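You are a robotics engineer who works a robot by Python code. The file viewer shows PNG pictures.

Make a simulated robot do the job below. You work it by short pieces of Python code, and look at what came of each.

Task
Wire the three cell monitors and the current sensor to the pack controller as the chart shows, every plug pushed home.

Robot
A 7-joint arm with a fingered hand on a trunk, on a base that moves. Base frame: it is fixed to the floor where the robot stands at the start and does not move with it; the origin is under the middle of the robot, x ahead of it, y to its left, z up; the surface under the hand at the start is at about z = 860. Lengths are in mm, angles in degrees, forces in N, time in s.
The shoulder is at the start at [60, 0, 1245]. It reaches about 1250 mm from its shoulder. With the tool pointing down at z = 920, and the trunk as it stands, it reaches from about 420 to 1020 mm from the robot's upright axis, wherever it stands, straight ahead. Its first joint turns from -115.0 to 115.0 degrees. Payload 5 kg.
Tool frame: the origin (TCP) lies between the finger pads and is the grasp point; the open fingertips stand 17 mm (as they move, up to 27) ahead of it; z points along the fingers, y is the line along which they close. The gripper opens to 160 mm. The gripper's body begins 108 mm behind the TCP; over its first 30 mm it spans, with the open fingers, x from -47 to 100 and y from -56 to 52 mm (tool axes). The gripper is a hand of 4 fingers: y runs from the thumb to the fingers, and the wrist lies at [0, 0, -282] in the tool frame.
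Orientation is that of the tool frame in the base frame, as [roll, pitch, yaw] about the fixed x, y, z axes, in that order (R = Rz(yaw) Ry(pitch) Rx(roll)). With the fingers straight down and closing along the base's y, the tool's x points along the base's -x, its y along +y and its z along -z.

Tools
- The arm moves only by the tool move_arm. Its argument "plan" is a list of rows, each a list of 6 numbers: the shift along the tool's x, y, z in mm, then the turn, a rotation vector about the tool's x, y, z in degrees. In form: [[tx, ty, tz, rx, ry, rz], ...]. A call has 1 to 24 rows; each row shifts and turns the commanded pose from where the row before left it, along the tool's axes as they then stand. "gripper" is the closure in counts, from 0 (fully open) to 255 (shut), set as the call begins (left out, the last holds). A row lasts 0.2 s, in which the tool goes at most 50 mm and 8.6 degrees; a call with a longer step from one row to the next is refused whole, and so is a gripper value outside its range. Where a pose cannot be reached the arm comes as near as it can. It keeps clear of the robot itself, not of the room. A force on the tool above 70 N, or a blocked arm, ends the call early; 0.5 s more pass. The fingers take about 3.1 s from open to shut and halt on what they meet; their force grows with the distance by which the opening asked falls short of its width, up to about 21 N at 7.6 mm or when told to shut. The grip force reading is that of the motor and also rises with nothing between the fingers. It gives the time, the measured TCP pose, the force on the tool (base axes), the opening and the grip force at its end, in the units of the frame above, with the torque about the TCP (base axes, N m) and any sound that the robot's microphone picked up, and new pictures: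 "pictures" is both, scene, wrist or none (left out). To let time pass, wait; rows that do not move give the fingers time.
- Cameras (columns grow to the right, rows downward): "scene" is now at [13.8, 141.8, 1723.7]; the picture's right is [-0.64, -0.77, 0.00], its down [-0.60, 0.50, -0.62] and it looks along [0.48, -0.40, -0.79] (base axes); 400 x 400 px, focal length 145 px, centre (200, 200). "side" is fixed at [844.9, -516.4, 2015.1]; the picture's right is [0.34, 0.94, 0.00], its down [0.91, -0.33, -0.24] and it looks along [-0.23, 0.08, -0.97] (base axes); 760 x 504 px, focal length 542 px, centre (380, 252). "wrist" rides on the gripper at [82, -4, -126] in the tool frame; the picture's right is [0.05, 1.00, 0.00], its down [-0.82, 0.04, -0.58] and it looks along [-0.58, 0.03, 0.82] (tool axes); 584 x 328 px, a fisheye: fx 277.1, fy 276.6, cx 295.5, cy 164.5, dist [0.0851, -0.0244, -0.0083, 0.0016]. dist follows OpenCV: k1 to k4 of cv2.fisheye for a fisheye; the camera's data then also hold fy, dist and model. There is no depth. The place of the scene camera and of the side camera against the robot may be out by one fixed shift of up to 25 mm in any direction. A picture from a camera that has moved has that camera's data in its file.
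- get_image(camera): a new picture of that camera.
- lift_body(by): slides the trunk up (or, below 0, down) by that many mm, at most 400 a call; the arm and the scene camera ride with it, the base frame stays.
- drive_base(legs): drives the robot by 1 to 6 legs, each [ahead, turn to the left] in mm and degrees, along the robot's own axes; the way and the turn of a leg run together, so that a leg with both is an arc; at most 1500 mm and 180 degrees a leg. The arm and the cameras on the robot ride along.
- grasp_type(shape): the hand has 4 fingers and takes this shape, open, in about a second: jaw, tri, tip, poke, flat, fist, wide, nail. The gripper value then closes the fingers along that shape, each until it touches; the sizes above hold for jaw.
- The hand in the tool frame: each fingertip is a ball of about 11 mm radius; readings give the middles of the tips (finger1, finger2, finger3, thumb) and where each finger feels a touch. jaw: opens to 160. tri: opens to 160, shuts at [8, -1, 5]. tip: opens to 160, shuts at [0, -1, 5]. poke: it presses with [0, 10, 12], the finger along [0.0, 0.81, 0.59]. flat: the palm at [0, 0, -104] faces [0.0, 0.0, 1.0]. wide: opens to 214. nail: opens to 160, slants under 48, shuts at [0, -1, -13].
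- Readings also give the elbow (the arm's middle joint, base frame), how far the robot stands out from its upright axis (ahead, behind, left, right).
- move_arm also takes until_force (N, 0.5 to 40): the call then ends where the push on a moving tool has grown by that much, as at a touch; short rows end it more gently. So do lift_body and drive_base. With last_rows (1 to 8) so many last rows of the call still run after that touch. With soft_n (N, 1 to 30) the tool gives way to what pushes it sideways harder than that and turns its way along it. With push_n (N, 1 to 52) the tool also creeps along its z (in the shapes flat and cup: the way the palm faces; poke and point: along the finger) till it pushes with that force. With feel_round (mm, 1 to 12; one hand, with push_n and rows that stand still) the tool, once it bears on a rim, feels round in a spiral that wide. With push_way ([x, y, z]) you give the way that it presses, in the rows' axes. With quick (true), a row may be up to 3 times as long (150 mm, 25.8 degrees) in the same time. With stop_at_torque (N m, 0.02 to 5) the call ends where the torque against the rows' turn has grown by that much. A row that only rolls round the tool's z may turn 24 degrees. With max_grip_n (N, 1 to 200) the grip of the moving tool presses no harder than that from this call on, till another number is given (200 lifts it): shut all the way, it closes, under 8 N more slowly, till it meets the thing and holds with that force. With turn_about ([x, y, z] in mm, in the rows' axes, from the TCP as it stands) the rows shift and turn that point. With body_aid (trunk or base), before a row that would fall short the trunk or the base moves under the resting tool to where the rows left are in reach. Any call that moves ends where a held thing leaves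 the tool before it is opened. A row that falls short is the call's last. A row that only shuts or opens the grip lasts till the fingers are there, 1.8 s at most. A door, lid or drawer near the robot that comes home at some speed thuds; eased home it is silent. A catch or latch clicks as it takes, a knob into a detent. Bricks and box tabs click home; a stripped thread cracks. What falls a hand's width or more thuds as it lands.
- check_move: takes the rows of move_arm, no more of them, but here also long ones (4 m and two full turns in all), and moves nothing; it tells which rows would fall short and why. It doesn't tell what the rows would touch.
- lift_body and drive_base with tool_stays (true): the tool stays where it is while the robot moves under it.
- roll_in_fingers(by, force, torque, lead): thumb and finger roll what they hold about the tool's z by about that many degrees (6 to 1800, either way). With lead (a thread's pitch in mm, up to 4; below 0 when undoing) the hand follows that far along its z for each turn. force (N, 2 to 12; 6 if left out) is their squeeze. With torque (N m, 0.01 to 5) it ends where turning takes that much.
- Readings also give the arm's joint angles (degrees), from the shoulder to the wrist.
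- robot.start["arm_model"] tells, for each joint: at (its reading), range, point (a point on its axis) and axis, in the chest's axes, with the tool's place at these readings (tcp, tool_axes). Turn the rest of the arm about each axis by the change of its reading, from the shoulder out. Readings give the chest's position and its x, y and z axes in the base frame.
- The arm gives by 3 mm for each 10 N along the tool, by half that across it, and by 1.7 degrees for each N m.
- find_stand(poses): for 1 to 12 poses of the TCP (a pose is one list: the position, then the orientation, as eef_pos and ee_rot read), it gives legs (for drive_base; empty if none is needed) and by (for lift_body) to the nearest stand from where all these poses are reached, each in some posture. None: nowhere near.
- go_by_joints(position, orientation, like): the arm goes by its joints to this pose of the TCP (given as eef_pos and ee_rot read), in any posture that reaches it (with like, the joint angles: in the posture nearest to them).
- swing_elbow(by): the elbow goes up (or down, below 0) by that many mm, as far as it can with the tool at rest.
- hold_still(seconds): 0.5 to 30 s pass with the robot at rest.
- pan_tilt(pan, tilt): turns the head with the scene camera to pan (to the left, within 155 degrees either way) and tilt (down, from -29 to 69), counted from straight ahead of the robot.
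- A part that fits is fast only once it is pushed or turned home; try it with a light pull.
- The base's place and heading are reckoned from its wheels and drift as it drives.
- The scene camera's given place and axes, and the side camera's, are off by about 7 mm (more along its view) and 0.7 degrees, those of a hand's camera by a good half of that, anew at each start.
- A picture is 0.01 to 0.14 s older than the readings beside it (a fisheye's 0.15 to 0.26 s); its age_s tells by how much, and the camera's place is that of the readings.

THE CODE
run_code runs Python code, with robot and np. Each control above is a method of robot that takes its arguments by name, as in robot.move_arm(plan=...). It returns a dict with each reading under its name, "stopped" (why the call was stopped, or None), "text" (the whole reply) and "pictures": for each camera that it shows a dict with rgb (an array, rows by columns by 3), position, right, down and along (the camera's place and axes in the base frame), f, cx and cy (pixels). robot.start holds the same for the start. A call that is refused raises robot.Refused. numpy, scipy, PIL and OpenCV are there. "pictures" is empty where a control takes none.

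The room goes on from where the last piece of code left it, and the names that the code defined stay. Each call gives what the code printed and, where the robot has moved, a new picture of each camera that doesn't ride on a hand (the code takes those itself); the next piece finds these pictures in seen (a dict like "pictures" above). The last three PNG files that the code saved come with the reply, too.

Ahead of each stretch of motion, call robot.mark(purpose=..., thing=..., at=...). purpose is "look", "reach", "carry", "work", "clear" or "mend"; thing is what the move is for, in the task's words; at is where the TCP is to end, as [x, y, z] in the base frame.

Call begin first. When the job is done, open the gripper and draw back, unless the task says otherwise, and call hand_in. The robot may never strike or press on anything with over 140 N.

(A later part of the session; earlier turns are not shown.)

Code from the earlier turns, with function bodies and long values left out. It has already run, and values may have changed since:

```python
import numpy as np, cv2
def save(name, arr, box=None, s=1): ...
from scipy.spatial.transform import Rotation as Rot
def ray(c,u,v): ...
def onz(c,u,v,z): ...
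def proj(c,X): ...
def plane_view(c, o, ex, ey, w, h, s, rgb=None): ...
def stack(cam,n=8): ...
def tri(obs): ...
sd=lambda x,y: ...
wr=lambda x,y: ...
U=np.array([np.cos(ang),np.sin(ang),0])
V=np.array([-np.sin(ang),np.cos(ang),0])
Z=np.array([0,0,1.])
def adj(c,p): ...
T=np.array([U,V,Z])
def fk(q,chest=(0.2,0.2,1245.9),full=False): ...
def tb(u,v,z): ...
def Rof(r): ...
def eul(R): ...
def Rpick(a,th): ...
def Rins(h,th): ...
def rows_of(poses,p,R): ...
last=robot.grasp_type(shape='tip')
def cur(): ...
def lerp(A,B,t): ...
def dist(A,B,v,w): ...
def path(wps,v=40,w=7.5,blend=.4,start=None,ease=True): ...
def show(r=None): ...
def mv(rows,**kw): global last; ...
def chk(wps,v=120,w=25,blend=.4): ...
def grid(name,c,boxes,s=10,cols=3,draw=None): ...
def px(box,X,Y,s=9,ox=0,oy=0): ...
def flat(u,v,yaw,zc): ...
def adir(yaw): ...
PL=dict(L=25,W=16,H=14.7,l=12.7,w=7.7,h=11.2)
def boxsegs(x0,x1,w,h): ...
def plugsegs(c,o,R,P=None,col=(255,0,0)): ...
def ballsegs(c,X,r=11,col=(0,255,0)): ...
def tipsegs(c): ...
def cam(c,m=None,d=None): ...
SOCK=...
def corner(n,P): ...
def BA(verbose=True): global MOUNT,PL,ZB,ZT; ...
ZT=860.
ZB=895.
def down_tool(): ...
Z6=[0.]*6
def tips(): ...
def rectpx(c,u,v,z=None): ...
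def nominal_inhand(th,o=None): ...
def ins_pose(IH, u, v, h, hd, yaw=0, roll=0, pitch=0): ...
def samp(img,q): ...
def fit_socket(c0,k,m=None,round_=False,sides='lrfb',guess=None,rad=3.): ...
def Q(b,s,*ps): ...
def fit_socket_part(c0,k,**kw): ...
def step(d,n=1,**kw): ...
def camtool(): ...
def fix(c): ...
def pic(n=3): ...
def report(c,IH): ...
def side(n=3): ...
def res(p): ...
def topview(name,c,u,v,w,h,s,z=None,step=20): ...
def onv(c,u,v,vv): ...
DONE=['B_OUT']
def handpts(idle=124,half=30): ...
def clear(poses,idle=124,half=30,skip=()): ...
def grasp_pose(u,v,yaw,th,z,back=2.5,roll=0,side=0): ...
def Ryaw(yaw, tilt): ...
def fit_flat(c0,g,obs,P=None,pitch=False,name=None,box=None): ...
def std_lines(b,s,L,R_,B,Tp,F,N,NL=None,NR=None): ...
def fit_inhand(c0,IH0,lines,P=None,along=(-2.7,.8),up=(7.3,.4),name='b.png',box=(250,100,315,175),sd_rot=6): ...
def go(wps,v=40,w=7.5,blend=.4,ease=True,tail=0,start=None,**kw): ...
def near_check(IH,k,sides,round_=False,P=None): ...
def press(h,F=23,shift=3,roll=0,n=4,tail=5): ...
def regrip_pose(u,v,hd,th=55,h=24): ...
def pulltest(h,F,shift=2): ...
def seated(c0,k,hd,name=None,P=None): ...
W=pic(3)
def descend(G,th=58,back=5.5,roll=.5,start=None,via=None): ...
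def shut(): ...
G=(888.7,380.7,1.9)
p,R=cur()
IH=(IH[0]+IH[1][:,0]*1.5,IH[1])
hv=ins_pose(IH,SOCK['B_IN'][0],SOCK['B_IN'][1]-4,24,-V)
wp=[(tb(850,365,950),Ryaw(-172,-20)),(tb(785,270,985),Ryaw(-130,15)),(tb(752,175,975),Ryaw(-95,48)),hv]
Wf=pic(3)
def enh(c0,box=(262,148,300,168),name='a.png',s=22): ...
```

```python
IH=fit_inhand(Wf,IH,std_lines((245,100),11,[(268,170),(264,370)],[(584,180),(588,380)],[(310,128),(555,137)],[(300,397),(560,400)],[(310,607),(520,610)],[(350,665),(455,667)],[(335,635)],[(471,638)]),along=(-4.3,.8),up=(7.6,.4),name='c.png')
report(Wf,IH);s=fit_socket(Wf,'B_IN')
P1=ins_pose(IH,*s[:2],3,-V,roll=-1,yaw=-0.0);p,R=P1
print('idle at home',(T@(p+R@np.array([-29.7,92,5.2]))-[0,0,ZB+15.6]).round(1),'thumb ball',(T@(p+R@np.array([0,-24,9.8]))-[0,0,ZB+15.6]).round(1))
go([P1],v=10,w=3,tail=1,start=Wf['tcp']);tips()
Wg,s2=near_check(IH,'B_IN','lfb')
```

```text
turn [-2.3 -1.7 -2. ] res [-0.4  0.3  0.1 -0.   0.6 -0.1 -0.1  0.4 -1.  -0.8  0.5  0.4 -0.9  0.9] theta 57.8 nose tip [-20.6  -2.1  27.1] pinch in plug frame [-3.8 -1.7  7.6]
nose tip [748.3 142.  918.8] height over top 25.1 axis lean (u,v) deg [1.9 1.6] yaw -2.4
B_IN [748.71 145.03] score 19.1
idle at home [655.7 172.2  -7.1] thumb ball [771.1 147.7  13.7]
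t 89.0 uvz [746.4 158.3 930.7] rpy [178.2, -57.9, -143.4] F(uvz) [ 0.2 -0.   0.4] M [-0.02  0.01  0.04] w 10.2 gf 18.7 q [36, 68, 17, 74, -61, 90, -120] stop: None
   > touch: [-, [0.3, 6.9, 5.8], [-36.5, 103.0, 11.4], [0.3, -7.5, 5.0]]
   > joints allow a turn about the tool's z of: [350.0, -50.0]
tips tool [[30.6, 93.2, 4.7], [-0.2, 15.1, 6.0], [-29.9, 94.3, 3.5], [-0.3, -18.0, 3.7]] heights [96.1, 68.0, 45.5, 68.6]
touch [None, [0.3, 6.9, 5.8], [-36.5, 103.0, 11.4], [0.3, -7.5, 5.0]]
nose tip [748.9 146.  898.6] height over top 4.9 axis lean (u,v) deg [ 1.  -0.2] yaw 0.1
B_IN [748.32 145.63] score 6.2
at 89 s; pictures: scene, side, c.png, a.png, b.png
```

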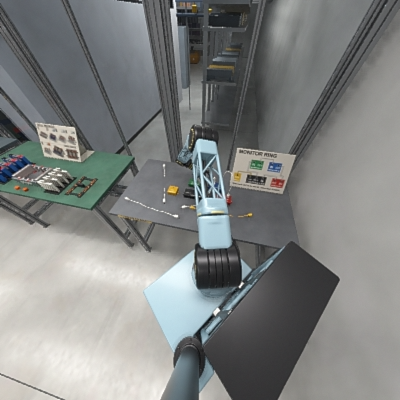

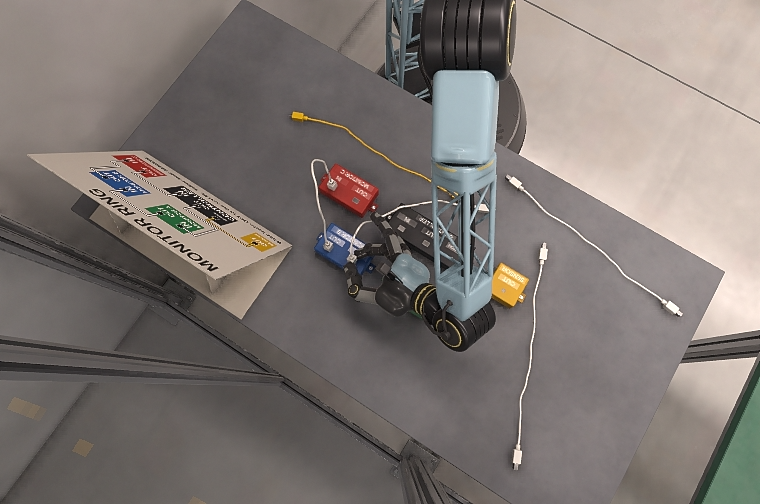

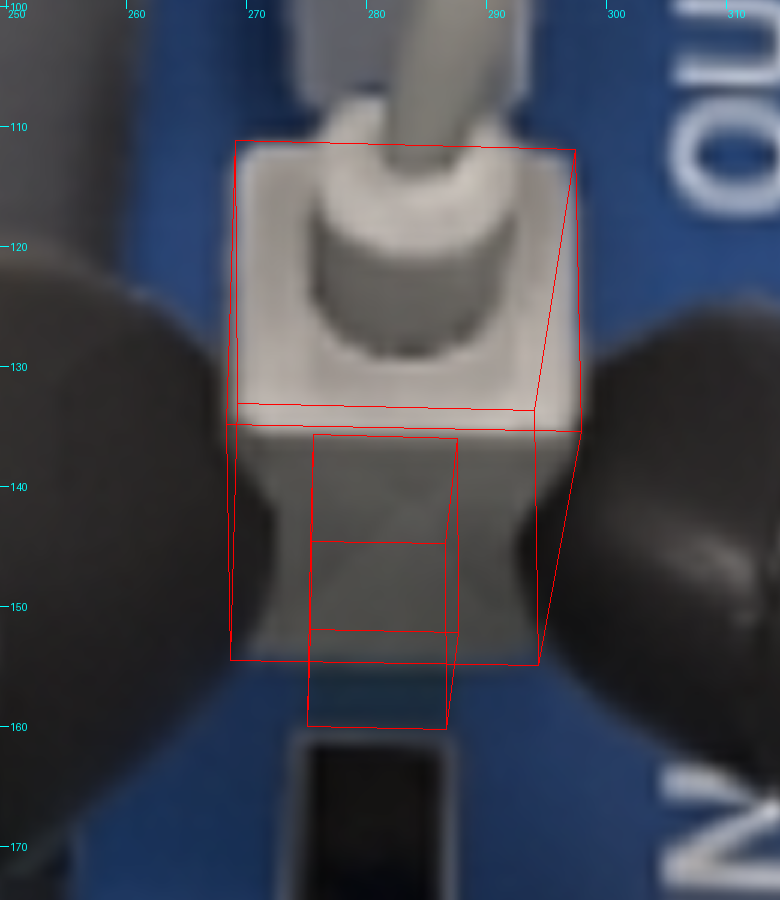

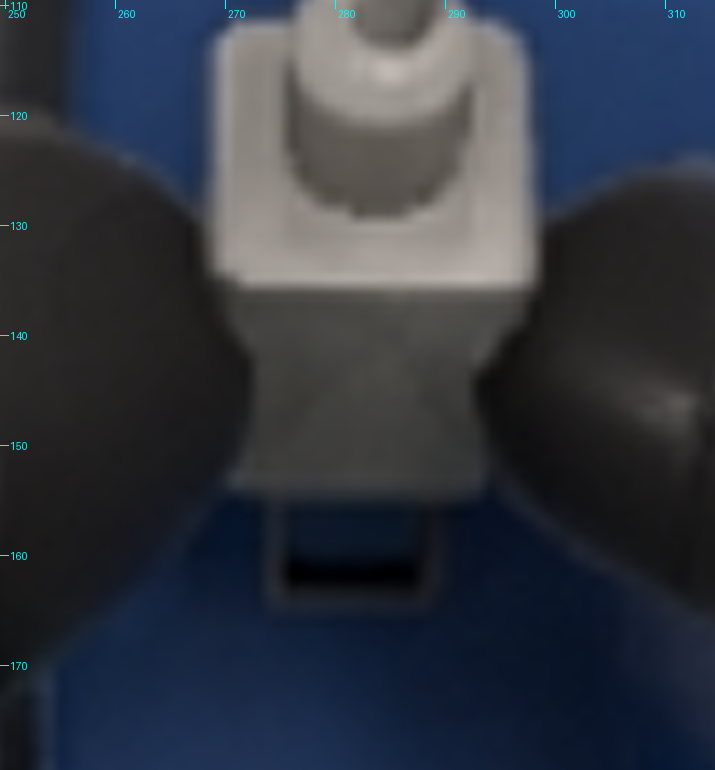

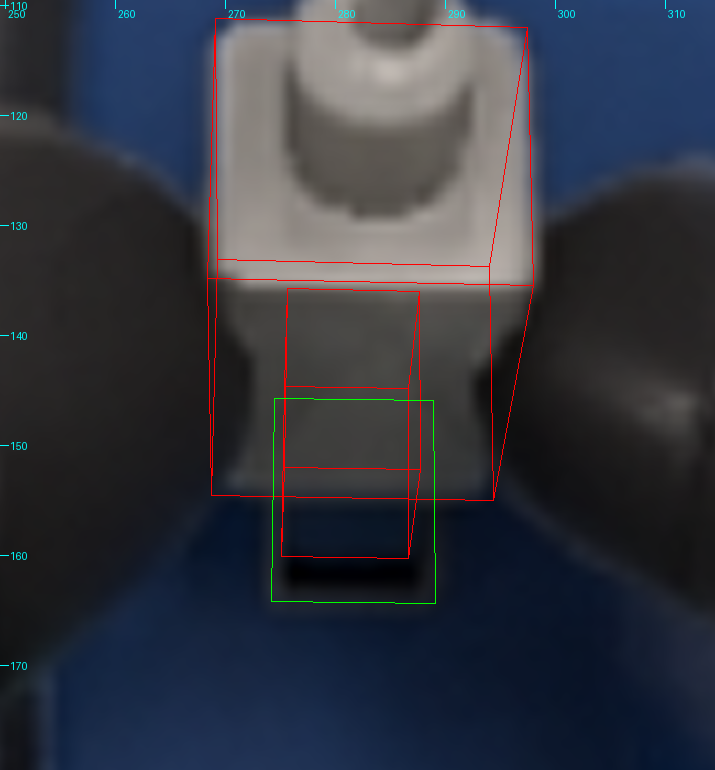

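```python
robot.mark(purpose='work',thing='white lead plug into monitor B IN',at=list(cur()[0]-Z*17))
z0=Wg['tcp'][0][2]-4.9
R=cur()[1];f=lambda d:[float(x) for x in R.T@d]+[0.,0.,0.]
mv([f(-Z*2-U*.5-V*.3)]+[f(-Z*1.5)]*9,until_force=7);show();print('depth',z0-cur()[0][2]);tips()
W=pic(2);grid('b.png',W,[(240,95,325,180)],s=10)
```

```text
t 90.1 uvz [747.4 159.  927.7] rpy [177.6, -57.9, -142.9] F(uvz) [-0.4  0.6  2.4] M [-0.03  0.16  0.02] w 10.4 gf 20.4 q [36, 68, 16, 74, -61, 90, -120] stop: stopped in row 3: the force on the tool changed by as much as was asked; the commanded pose now lies on the row's line, as far along as the tool got
   > touch: [-, [0.4, 8.1, 6.2], [-36.4, 104.7, 11.7], [0.5, -8.1, 4.0]]
   > joints allow a turn about the tool's z of: [350.0, -50.0]
   > stopped in row 3: the force on the tool changed by as much as was asked; the commanded pose now lies on the row's line, as far along as the tool got
depth -2.1700506639987225
tips tool [[30.6, 93.2, 4.7], [-0.2, 15.1, 6.0], [-30.1, 95.5, 4.0], [-0.3, -18.0, 3.7]] heights [93.6, 65.1, 42.6, 65.5]
touch [None, [0.4, 8.1, 6.2], [-36.4, 104.7, 11.7], [0.5, -8.1, 4.0]]
at 90 s; pictures: scene, side, b.png
```

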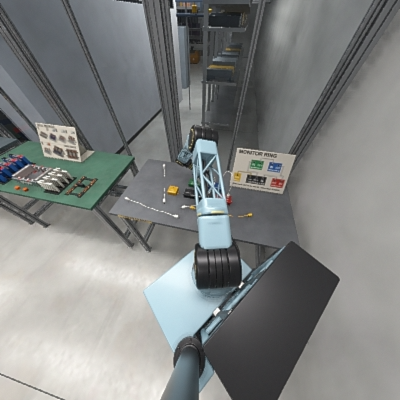

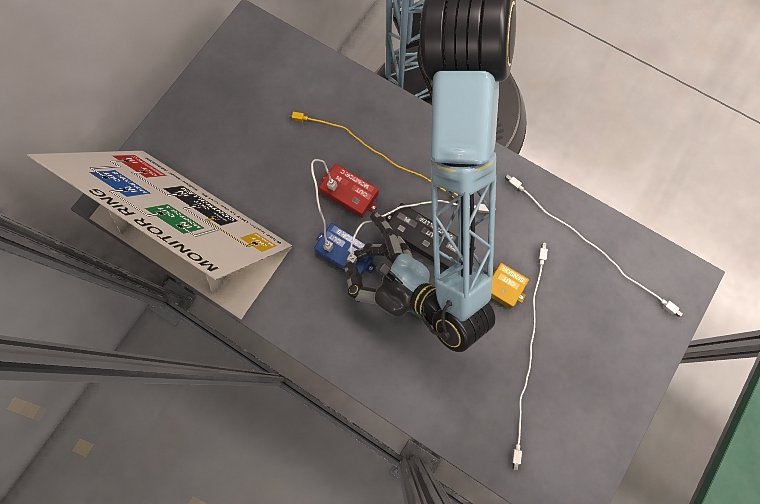

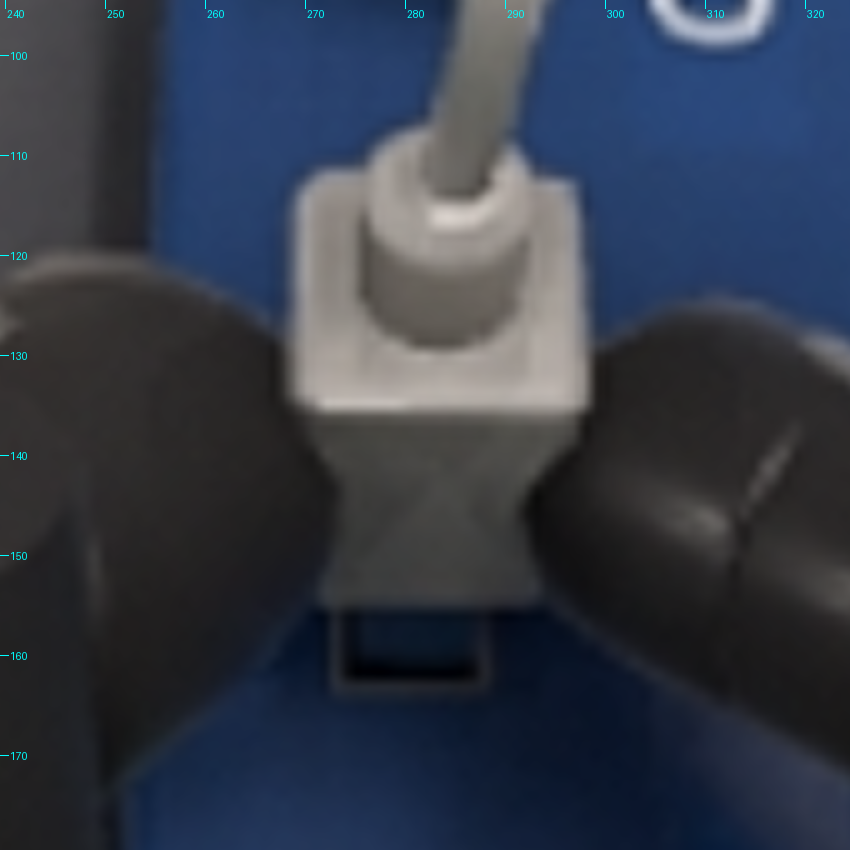

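```python
tip=IH[0]+IH[1][:,0]*(PL['L']/2+PL['l']);R=cur()[1]
g=lambda d,r:[float(x) for x in R.T@d]+[float(x) for x in R.T@r]
mv([g(U*.25-Z*.5,V*1.2)]*2+[g(-Z*1.,V*.1)]*9,until_force=9,turn_about=[float(x) for x in tip]);show();print('depth',z0-cur()[0][2]);tips()
W=pic(2);grid('b.png',W,[(240,95,325,180)],s=10)
```

```text
t 93.1 uvz [749.5 157.6 923.3] rpy [171.0, -57.3, -137.0] F(uvz) [ 0.6 -1.   1.2] M [0.01 0.27 0.01] w 9.7 gf 21.2 q [37, 69, 17, 72, -60, 91, -124] stop: stopped in row 11: the force on the tool changed by as much as was asked; the commanded pose now lies on the row's line, as far along as the tool got
   > touch: [-, [-0.6, 7.5, 5.9], [-37.2, 104.3, 12.0], [0.0, -8.2, 4.8]]
   > joints allow a turn about the tool's z of: [360.0, -50.0]
   > stopped in row 11: the force on the tool changed by as much as was asked; the commanded pose now lies on the row's line, as far along as the tool got
depth 2.2299493360013685
tips tool [[29.2, 94.9, 5.3], [-0.2, 15.1, 6.0], [-30.2, 94.2, 4.6], [-0.3, -18.0, 3.7]] heights [93.5, 61.6, 43.8, 60.0]
touch [None, [-0.6, 7.5, 5.9], [-37.2, 104.3, 12.0], [0.0, -8.2, 4.8]]
at 93 s; pictures: scene, side, b.png
```

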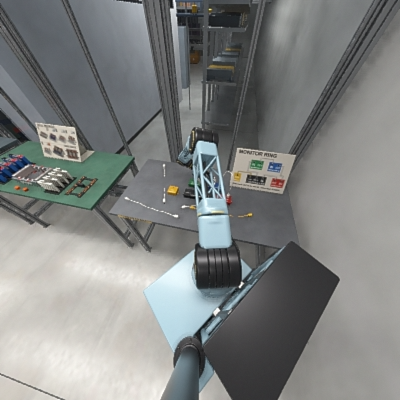

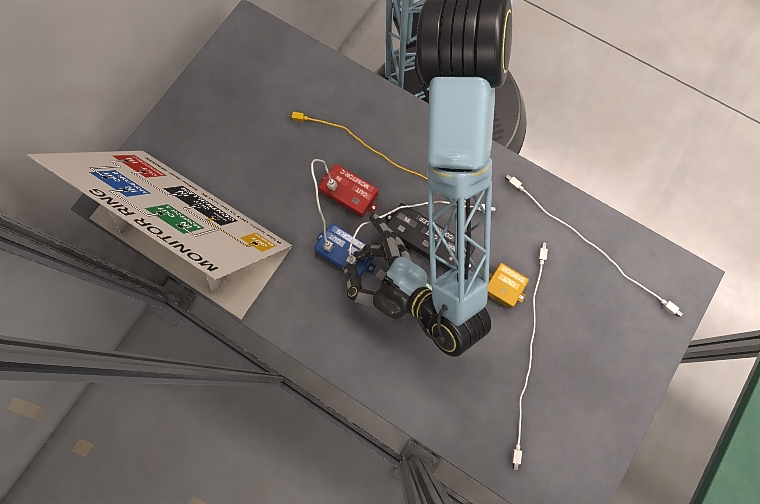

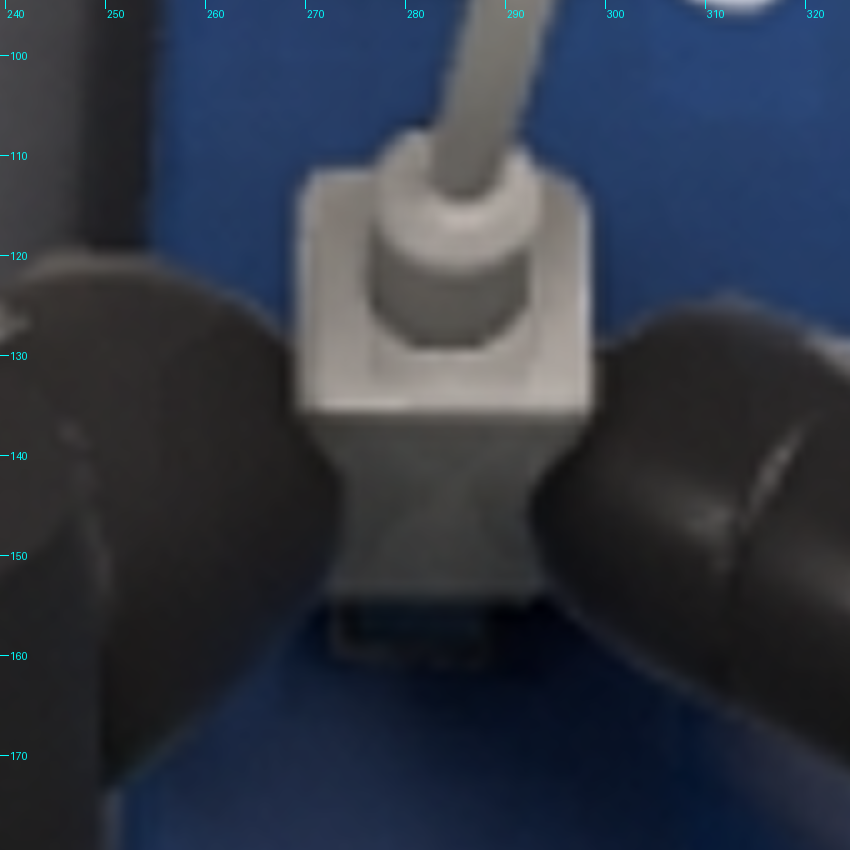

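```python
R=cur()[1]
mv([g(-Z*.9,V*.65)]*7,until_force=9,turn_about=[0.,-2.5,5.]);show();print('depth',z0-cur()[0][2]);tips()
W=pic(2);grid('b.png',W,[(240,95,325,180)],s=10)
```

```text
t 95.0 uvz [751.1 157.4 917.8] rpy [164.3, -57.3, -131.6] F(uvz) [ 1.5 -1.3  5.7] M [-0.07 -0.04  0.01] w 9.7 gf 20.7 q [37, 71, 17, 68, -60, 93, -128] stop: None
   > touch: [-, [0.7, 8.1, 6.3], -, [-0.1, -7.5, 5.4]]
   > joints allow a turn about the tool's z of: [360.0, -40.0]
depth 7.7299493360013685
tips tool [[29.2, 94.9, 5.3], [-0.2, 15.1, 6.0], [-30.2, 94.2, 4.6], [-0.1, -16.9, 3.5]] heights [93.9, 57.1, 44.2, 53.8]
touch [None, [0.7, 8.1, 6.3], None, [-0.1, -7.5, 5.4]]
at 95 s; pictures: scene, side, b.png
```

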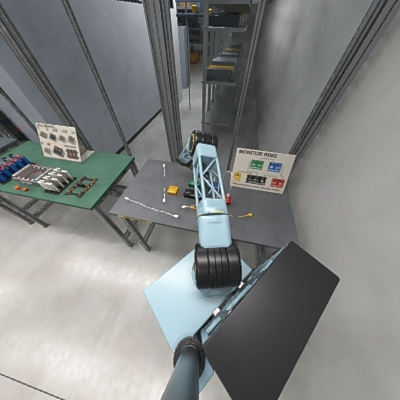

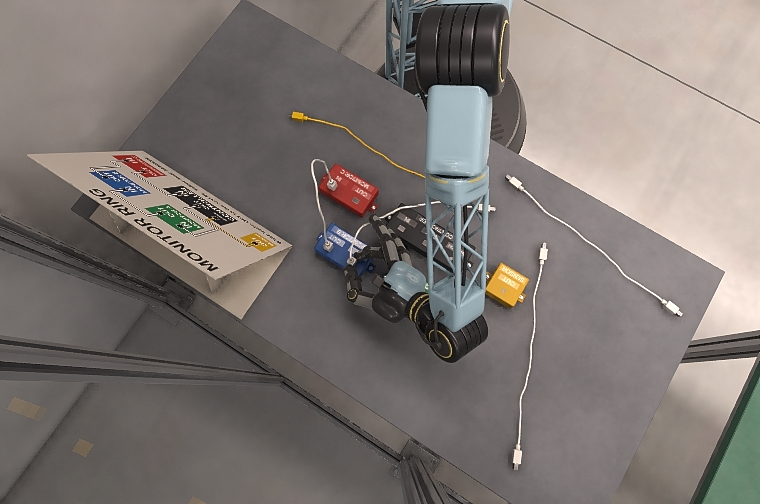

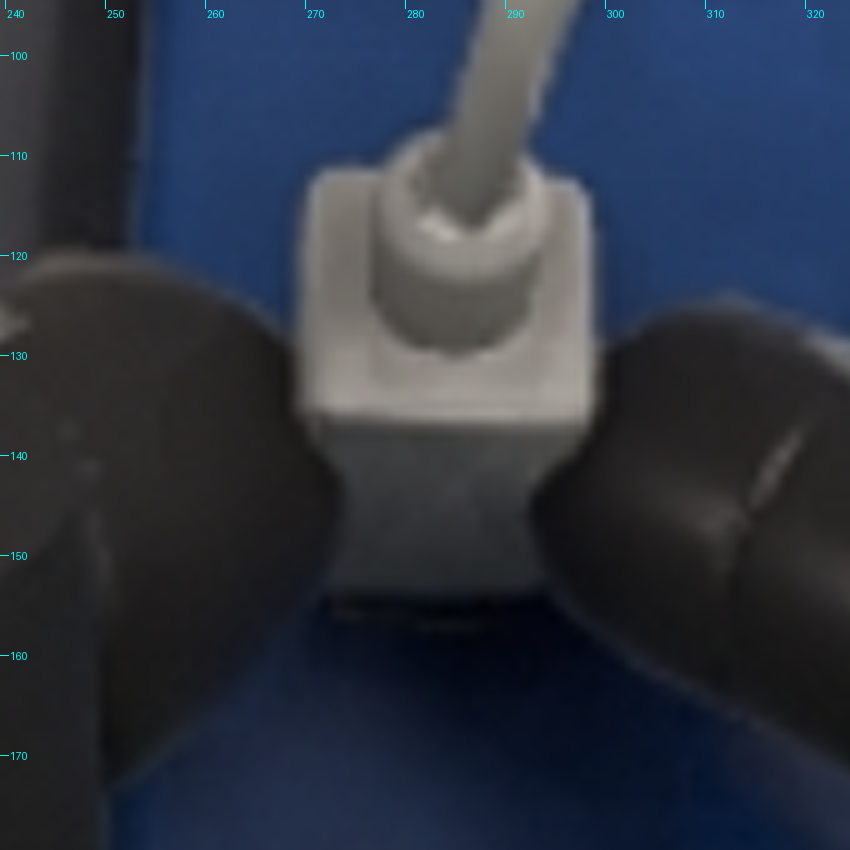

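```python
def shoulder_pose(u,v,hd,th=55,h=42,roll=0):
    R=Rot.from_rotvec(np.radians(V*roll)).as_matrix()@Rins(hd,th);return tb(u,v,ZB+h)-R@np.array([0,-1.3,7.]),R
mv([Z6],gripper=218);show();tips()
p,R=cur()
go([(p+Z*15,R),shoulder_pose(748.5,145.4,-V,roll=2)],v=8,w=3,start=W['tcp'])
mv([Z6],gripper=241);show();tips()
W=pic(2);grid('b.png',W,[(240,105,325,190)],s=10);save('a.png',W['rgb'],None,2)
```

```text
t 96.7 uvz [751.3 157.4 917.7] rpy [164.3, -57.3, -131.6] F(uvz) [ 0.2 -0.1 -0.3] M [ 0.01 -0.01  0.  ] w 24.4 gf 0.1 q [37, 71, 17, 68, -60, 93, -128] stop: None
   > mean force: [-0.61, -0.18, 0.43]
   > joints allow a turn about the tool's z of: [360.0, -40.0]
tips tool [[30.3, 123.7, -14.1], [0.1, 23.3, 6.4], [-30.1, 124.2, -12.9], [0.3, -24.8, 3.4]] heights [109.0, 58.3, 57.6, 53.0]
t 98.4 uvz [746.8 150.4 938.5] rpy [176.3, -54.8, -139.5] F(uvz) [ 0.5  0.7 -0.7] M [0.01 0.01 0.  ] w 24.3 gf 0.2 q [38, 65, 17, 78, -61, 86, -122] stop: None
   > joints allow a turn about the tool's z of: [360.0, -50.0]
t 99.7 uvz [746.5 149.9 937.5] rpy [176.2, -54.8, -139.5] F(uvz) [ 0.5 -0.9  0.5] M [-0.01 -0.    0.  ] w 9.9 gf 4.6 q [38, 65, 17, 78, -61, 86, -122] stop: None
   > mean force: [0.29, 0.16, 0.01]
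   > touch: [-, [-0.3, 3.3, 3.1], -, [-2.4, -7.0, 4.8]]
   > joints allow a turn about the tool's z of: [360.0, -50.0]
tips tool [[30.2, 114.1, -5.9], [0.4, 11.2, 4.8], [-30.5, 114.0, -6.8], [0.3, -16.9, 2.9]] heights [110.3, 75.9, 61.2, 75.8]
touch [None, [-0.3, 3.3, 3.1], None, [-2.4, -7.0, 4.8]]
at 100 s; pictures: scene, side, b.png, a.png
```

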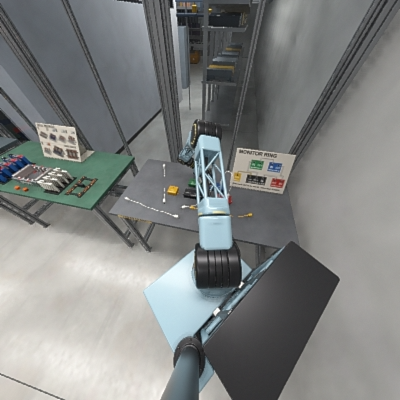

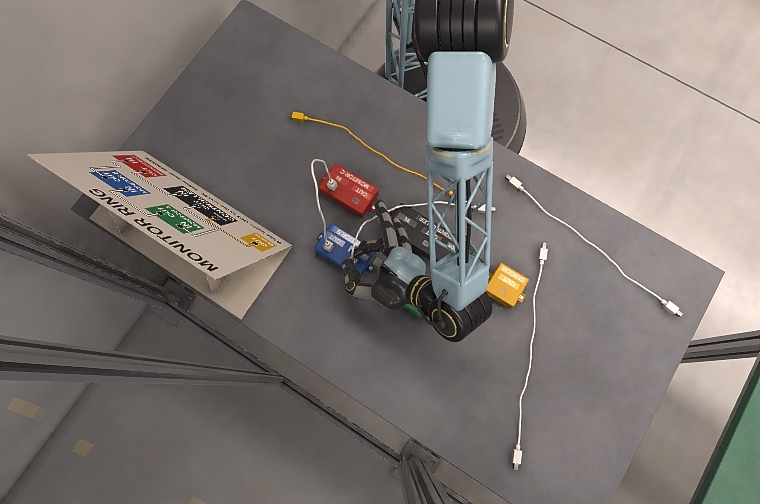

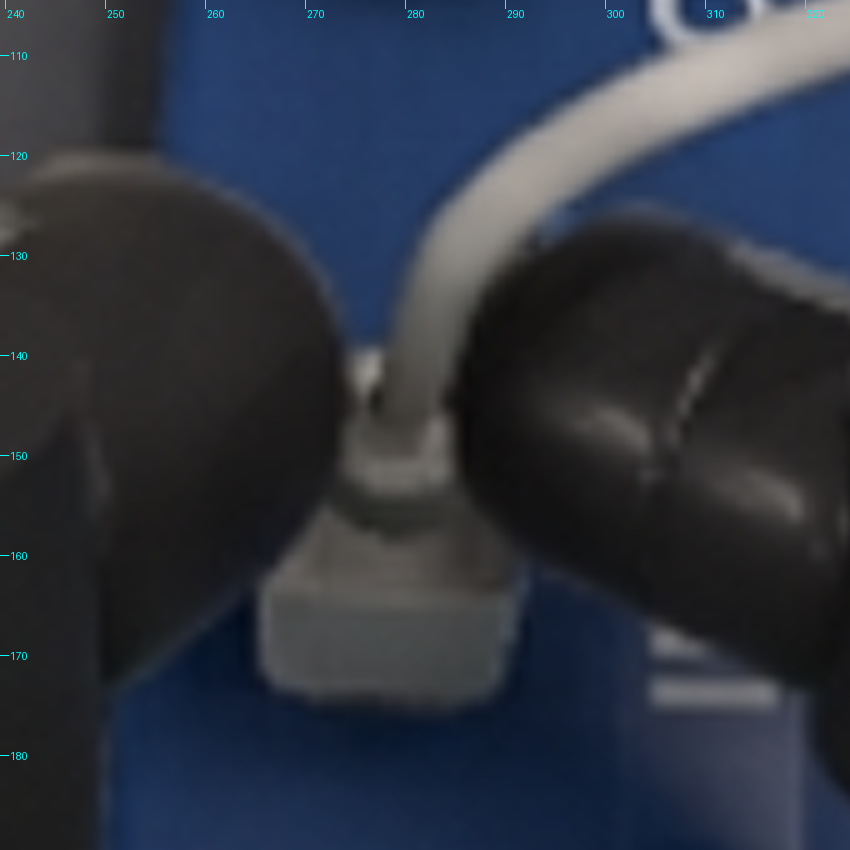

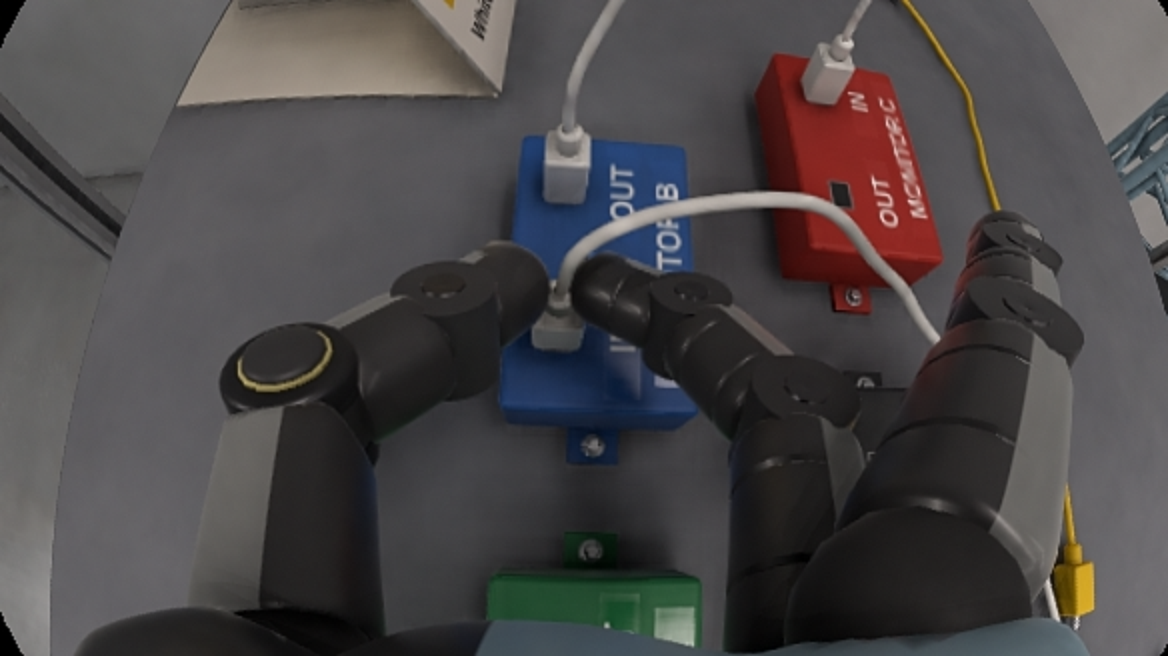

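```python
z0=cur()[0][2]+7.7
press(-V,F=25,shift=1.5,n=3,tail=5)
W=pic(2);grid('b.png',W,[(240,105,325,190)],s=10)
```

```text
t 101.8 uvz [747.1 149.9 925.2] rpy [176.1, -55.2, -139.4] F(uvz) [ 0.6 -1.3 16.4] M [-0.05  0.29  0.08] w 10.0 gf 4.1 q [38, 66, 16, 77, -61, 86, -122] stop: None
   > mean force: [-0.83, -1.16, 17.43]
   > touch: [-, [-1.7, 6.6, 7.4], [-37.1, 100.6, 7.4], [-0.5, -8.9, 4.5]]
   > joints allow a turn about the tool's z of: [360.0, -50.0]
   > heard: snap
tips tool [[29.9, 99.7, 1.4], [-0.1, 14.0, 5.8], [-30.2, 101.4, 1.4], [-0.1, -18.6, 4.5]] heights [93.2, 62.8, 43.9, 62.2]
touch [None, [-1.7, 6.6, 7.4], [-37.1, 100.6, 7.4], [-0.5, -8.9, 4.5]]
depth 20.0
at 102 s; pictures: scene, side, b.png
```

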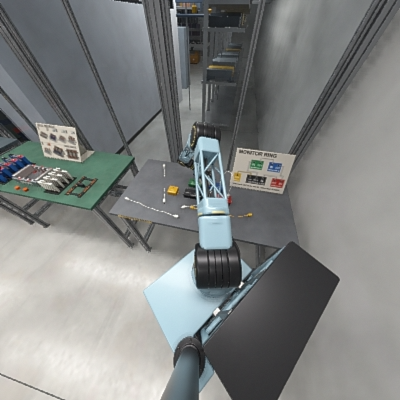

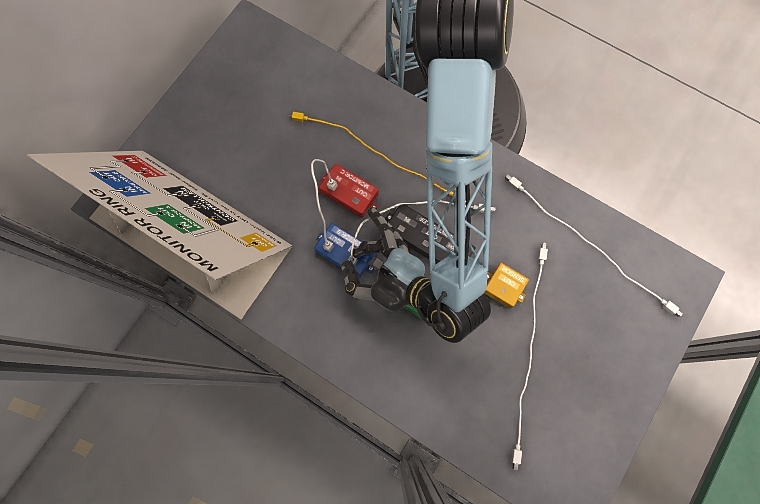

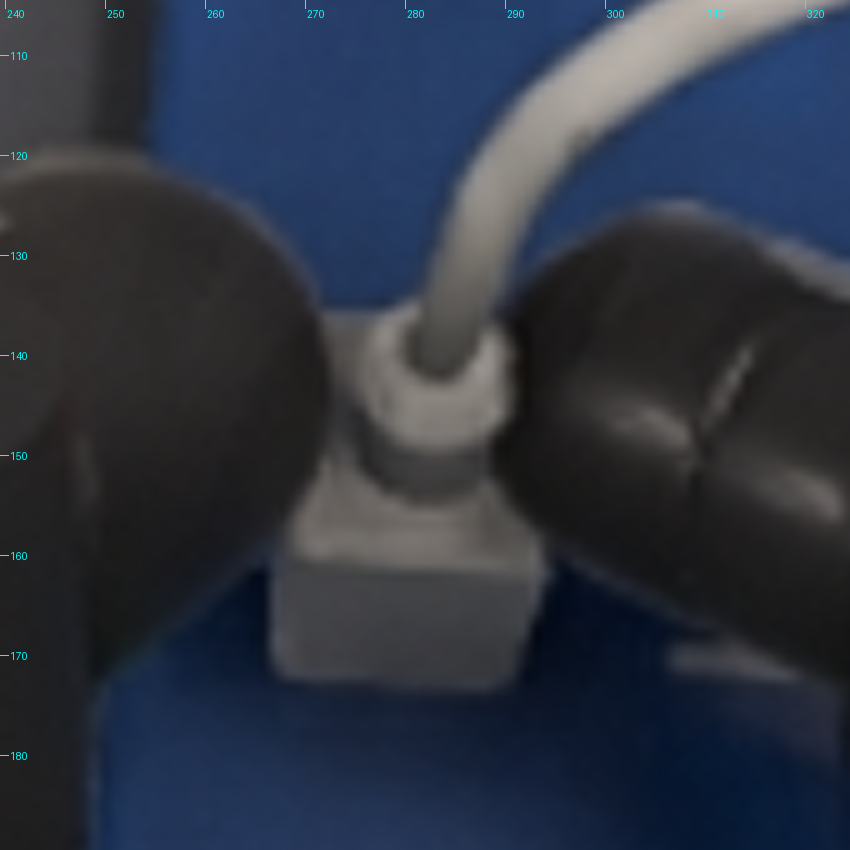

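```python
DONE.append('B_IN')
p,R=cur()
robot.mark(purpose='clear',thing='white lead plug in monitor B IN',at=list(p+V*70+Z*60))
step(Z*10,2,gripper=205)
p,R=cur();go([(p+V*25+Z*15,R),(p+V*70+Z*55,R)],v=22)
W=pic(2);grid('b.png',W,[(250,20,320,110)],s=9,draw=seated(W,'B_IN',-V));save('a.png',W['rgb'],None,2)
S1=side();topview('c.png',S1,520,290,300,240,4)
```

```text
t 102.7 uvz [747.6 149.8 927.9] rpy [176.4, -54.6, -139.7] F(uvz) [-0.4  0.1  0.4] M [-0.03  0.01  0.  ] w 32.0 gf 0.1 q [38, 65, 16, 77, -61, 85, -122] stop: None
   > joints allow a turn about the tool's z of: [360.0, -50.0]
t 104.3 uvz [745.2 218.4 981.8] rpy [176.4, -54.3, -139.6] F(uvz) [-0.1  0.4 -0.2] M [-0.04  0.01  0.04] w 31.8 gf 0.1 q [33, 64, 18, 72, -58, 91, -124] stop: None
   > joints allow a turn about the tool's z of: [360.0, -50.0]
at 104 s; pictures: scene, side, b.png, a.png, c.png
```

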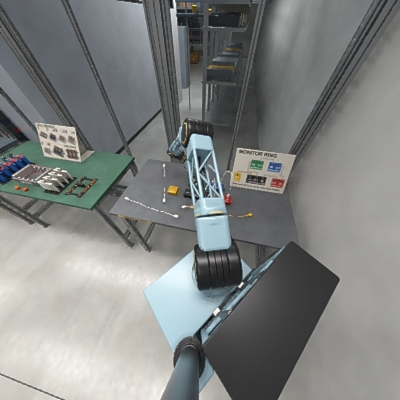

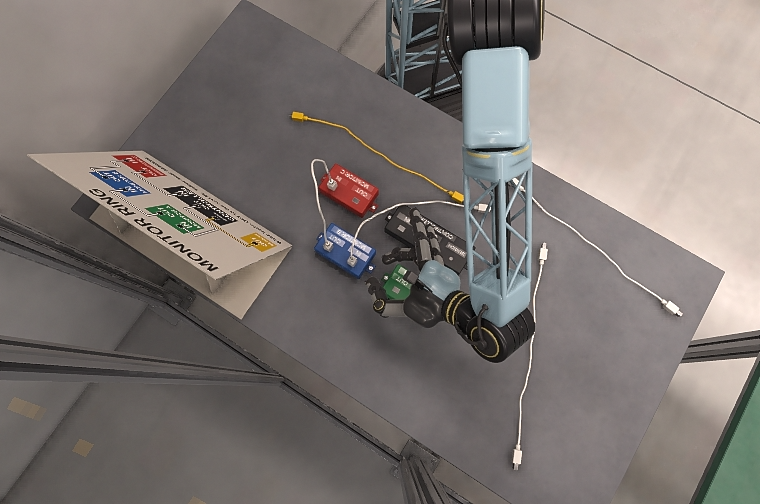

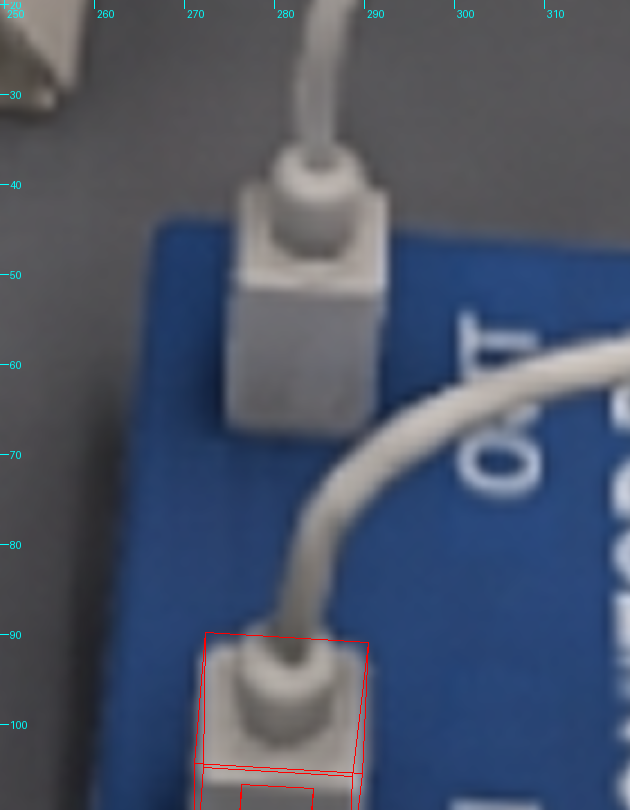

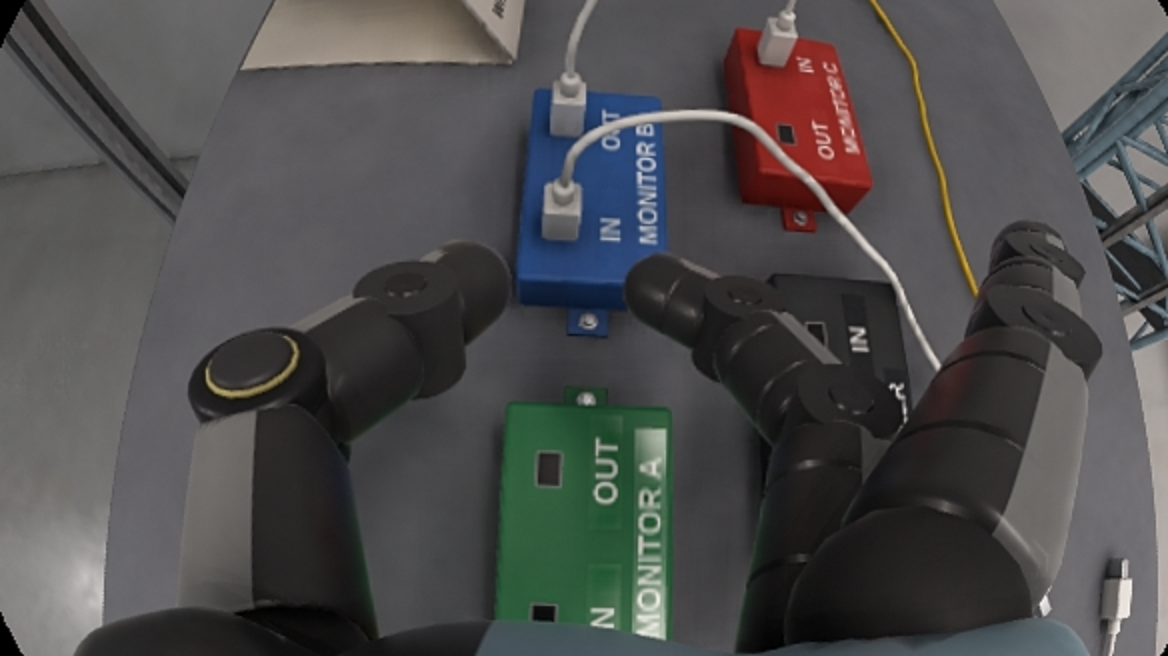

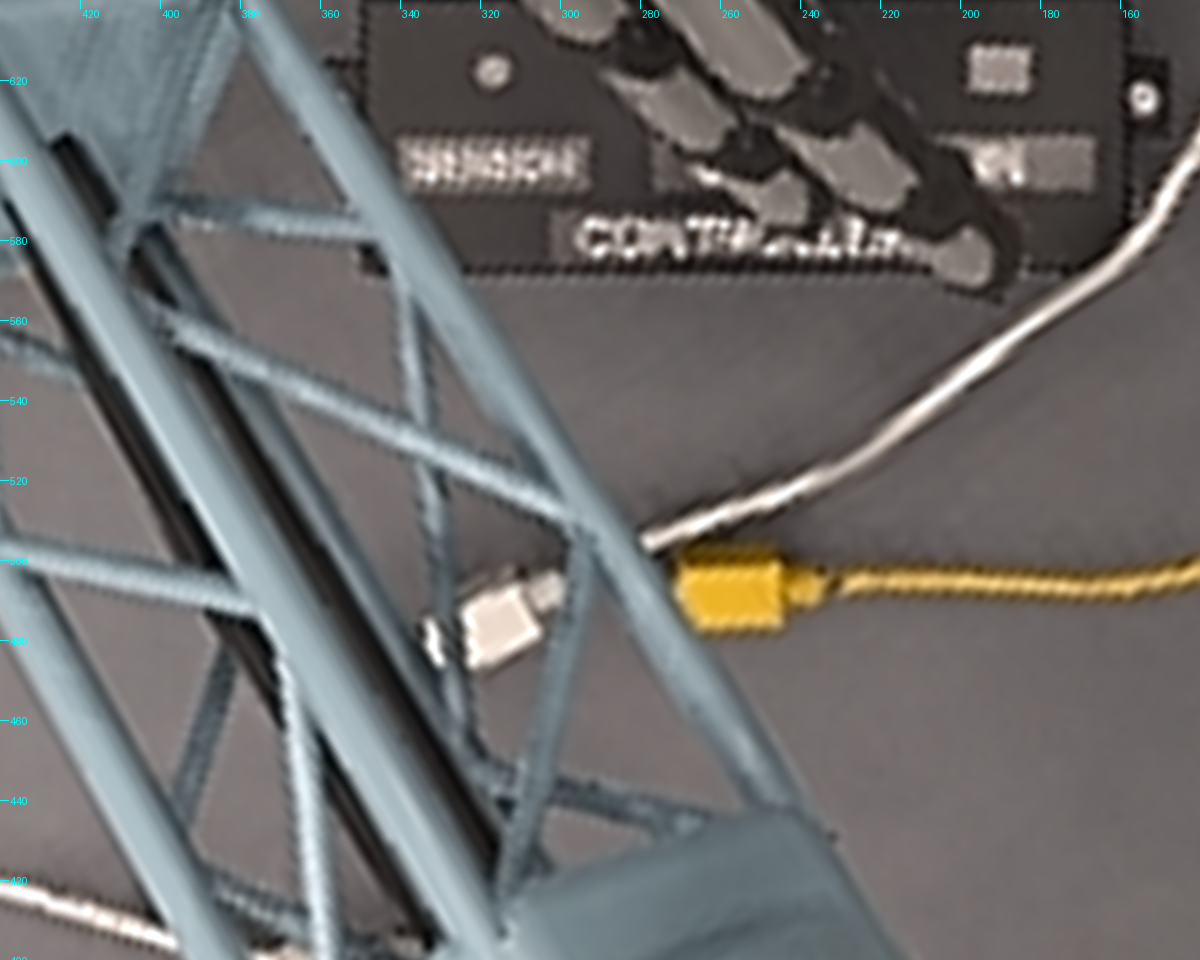

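```python
G=(483,317,117)
robot.mark(purpose='reach',thing='white lead plug for monitor A OUT',at=list(grasp_pose(*G,58,875)[0]))
wp=[(tb(640,300,1020),Ryaw(-82,25)),grasp_pose(*G,72,960)]
ps=chk(wp+[grasp_pose(*G,60,900),grasp_pose(*G,58,875)],v=50,w=10,blend=.15);clear(path(wp));clear([grasp_pose(*G,58,875)])
ps=chk(wp+[grasp_pose(*G,58,875),(tb(500,310,950),Ryaw(-68,-20)),(tb(650,280,990),Ryaw(-85,25)),ins_pose(IH,*SOCK['A_OUT'],25,-V,roll=6)],v=50,w=10,blend=.15)
```

```text
10 rows: every row is in reach
clearance: {}
clearance: {'K': (21, 0, [0.0, -62.0, -40.0]), 'table': (1, 0, [0.0, -34.0, 7.0])}
19 rows: every row is in reach
at 104 s; pictures: scene, side
```

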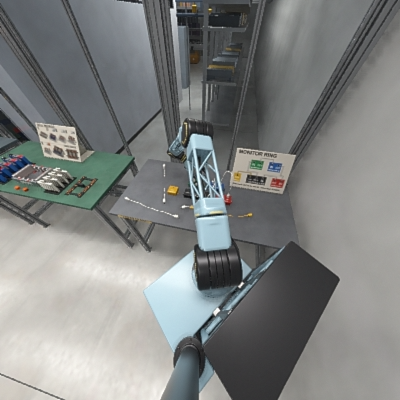

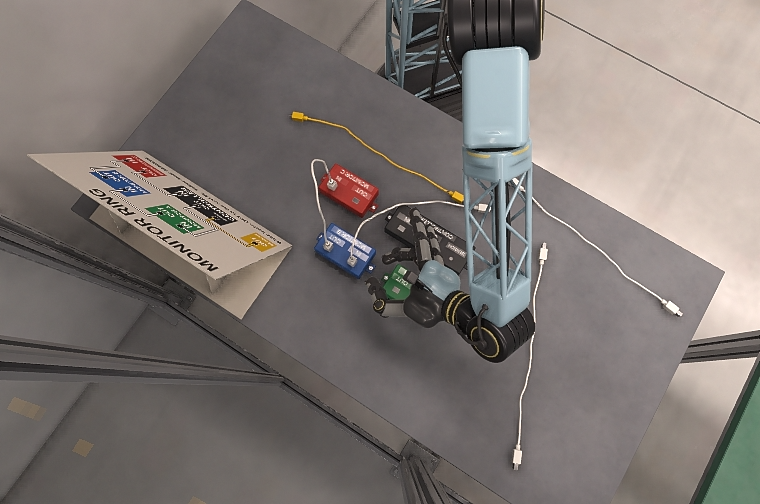

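```python
go(wp,v=40,w=8)
W=pic(3);save('a.png',W['rgb'],None,2);topview('c.png',cam(W),G[0],G[1],100,80,10,z=ZT+14.7,step=10)
```

```text
t 106.9 uvz [484.5 315.4 964.7] rpy [179.8, 17.6, -115.6] F(uvz) [-0.4 -0.5  0.3] M [-0.02 -0.01 -0.01] w 32.2 gf 0.1 q [75, 48, 55, 125, -41, 31, -148] stop: None
   > joints allow a turn about the tool's z of: [360.0, -50.0]
at 107 s; pictures: scene, side, a.png, c.png
```

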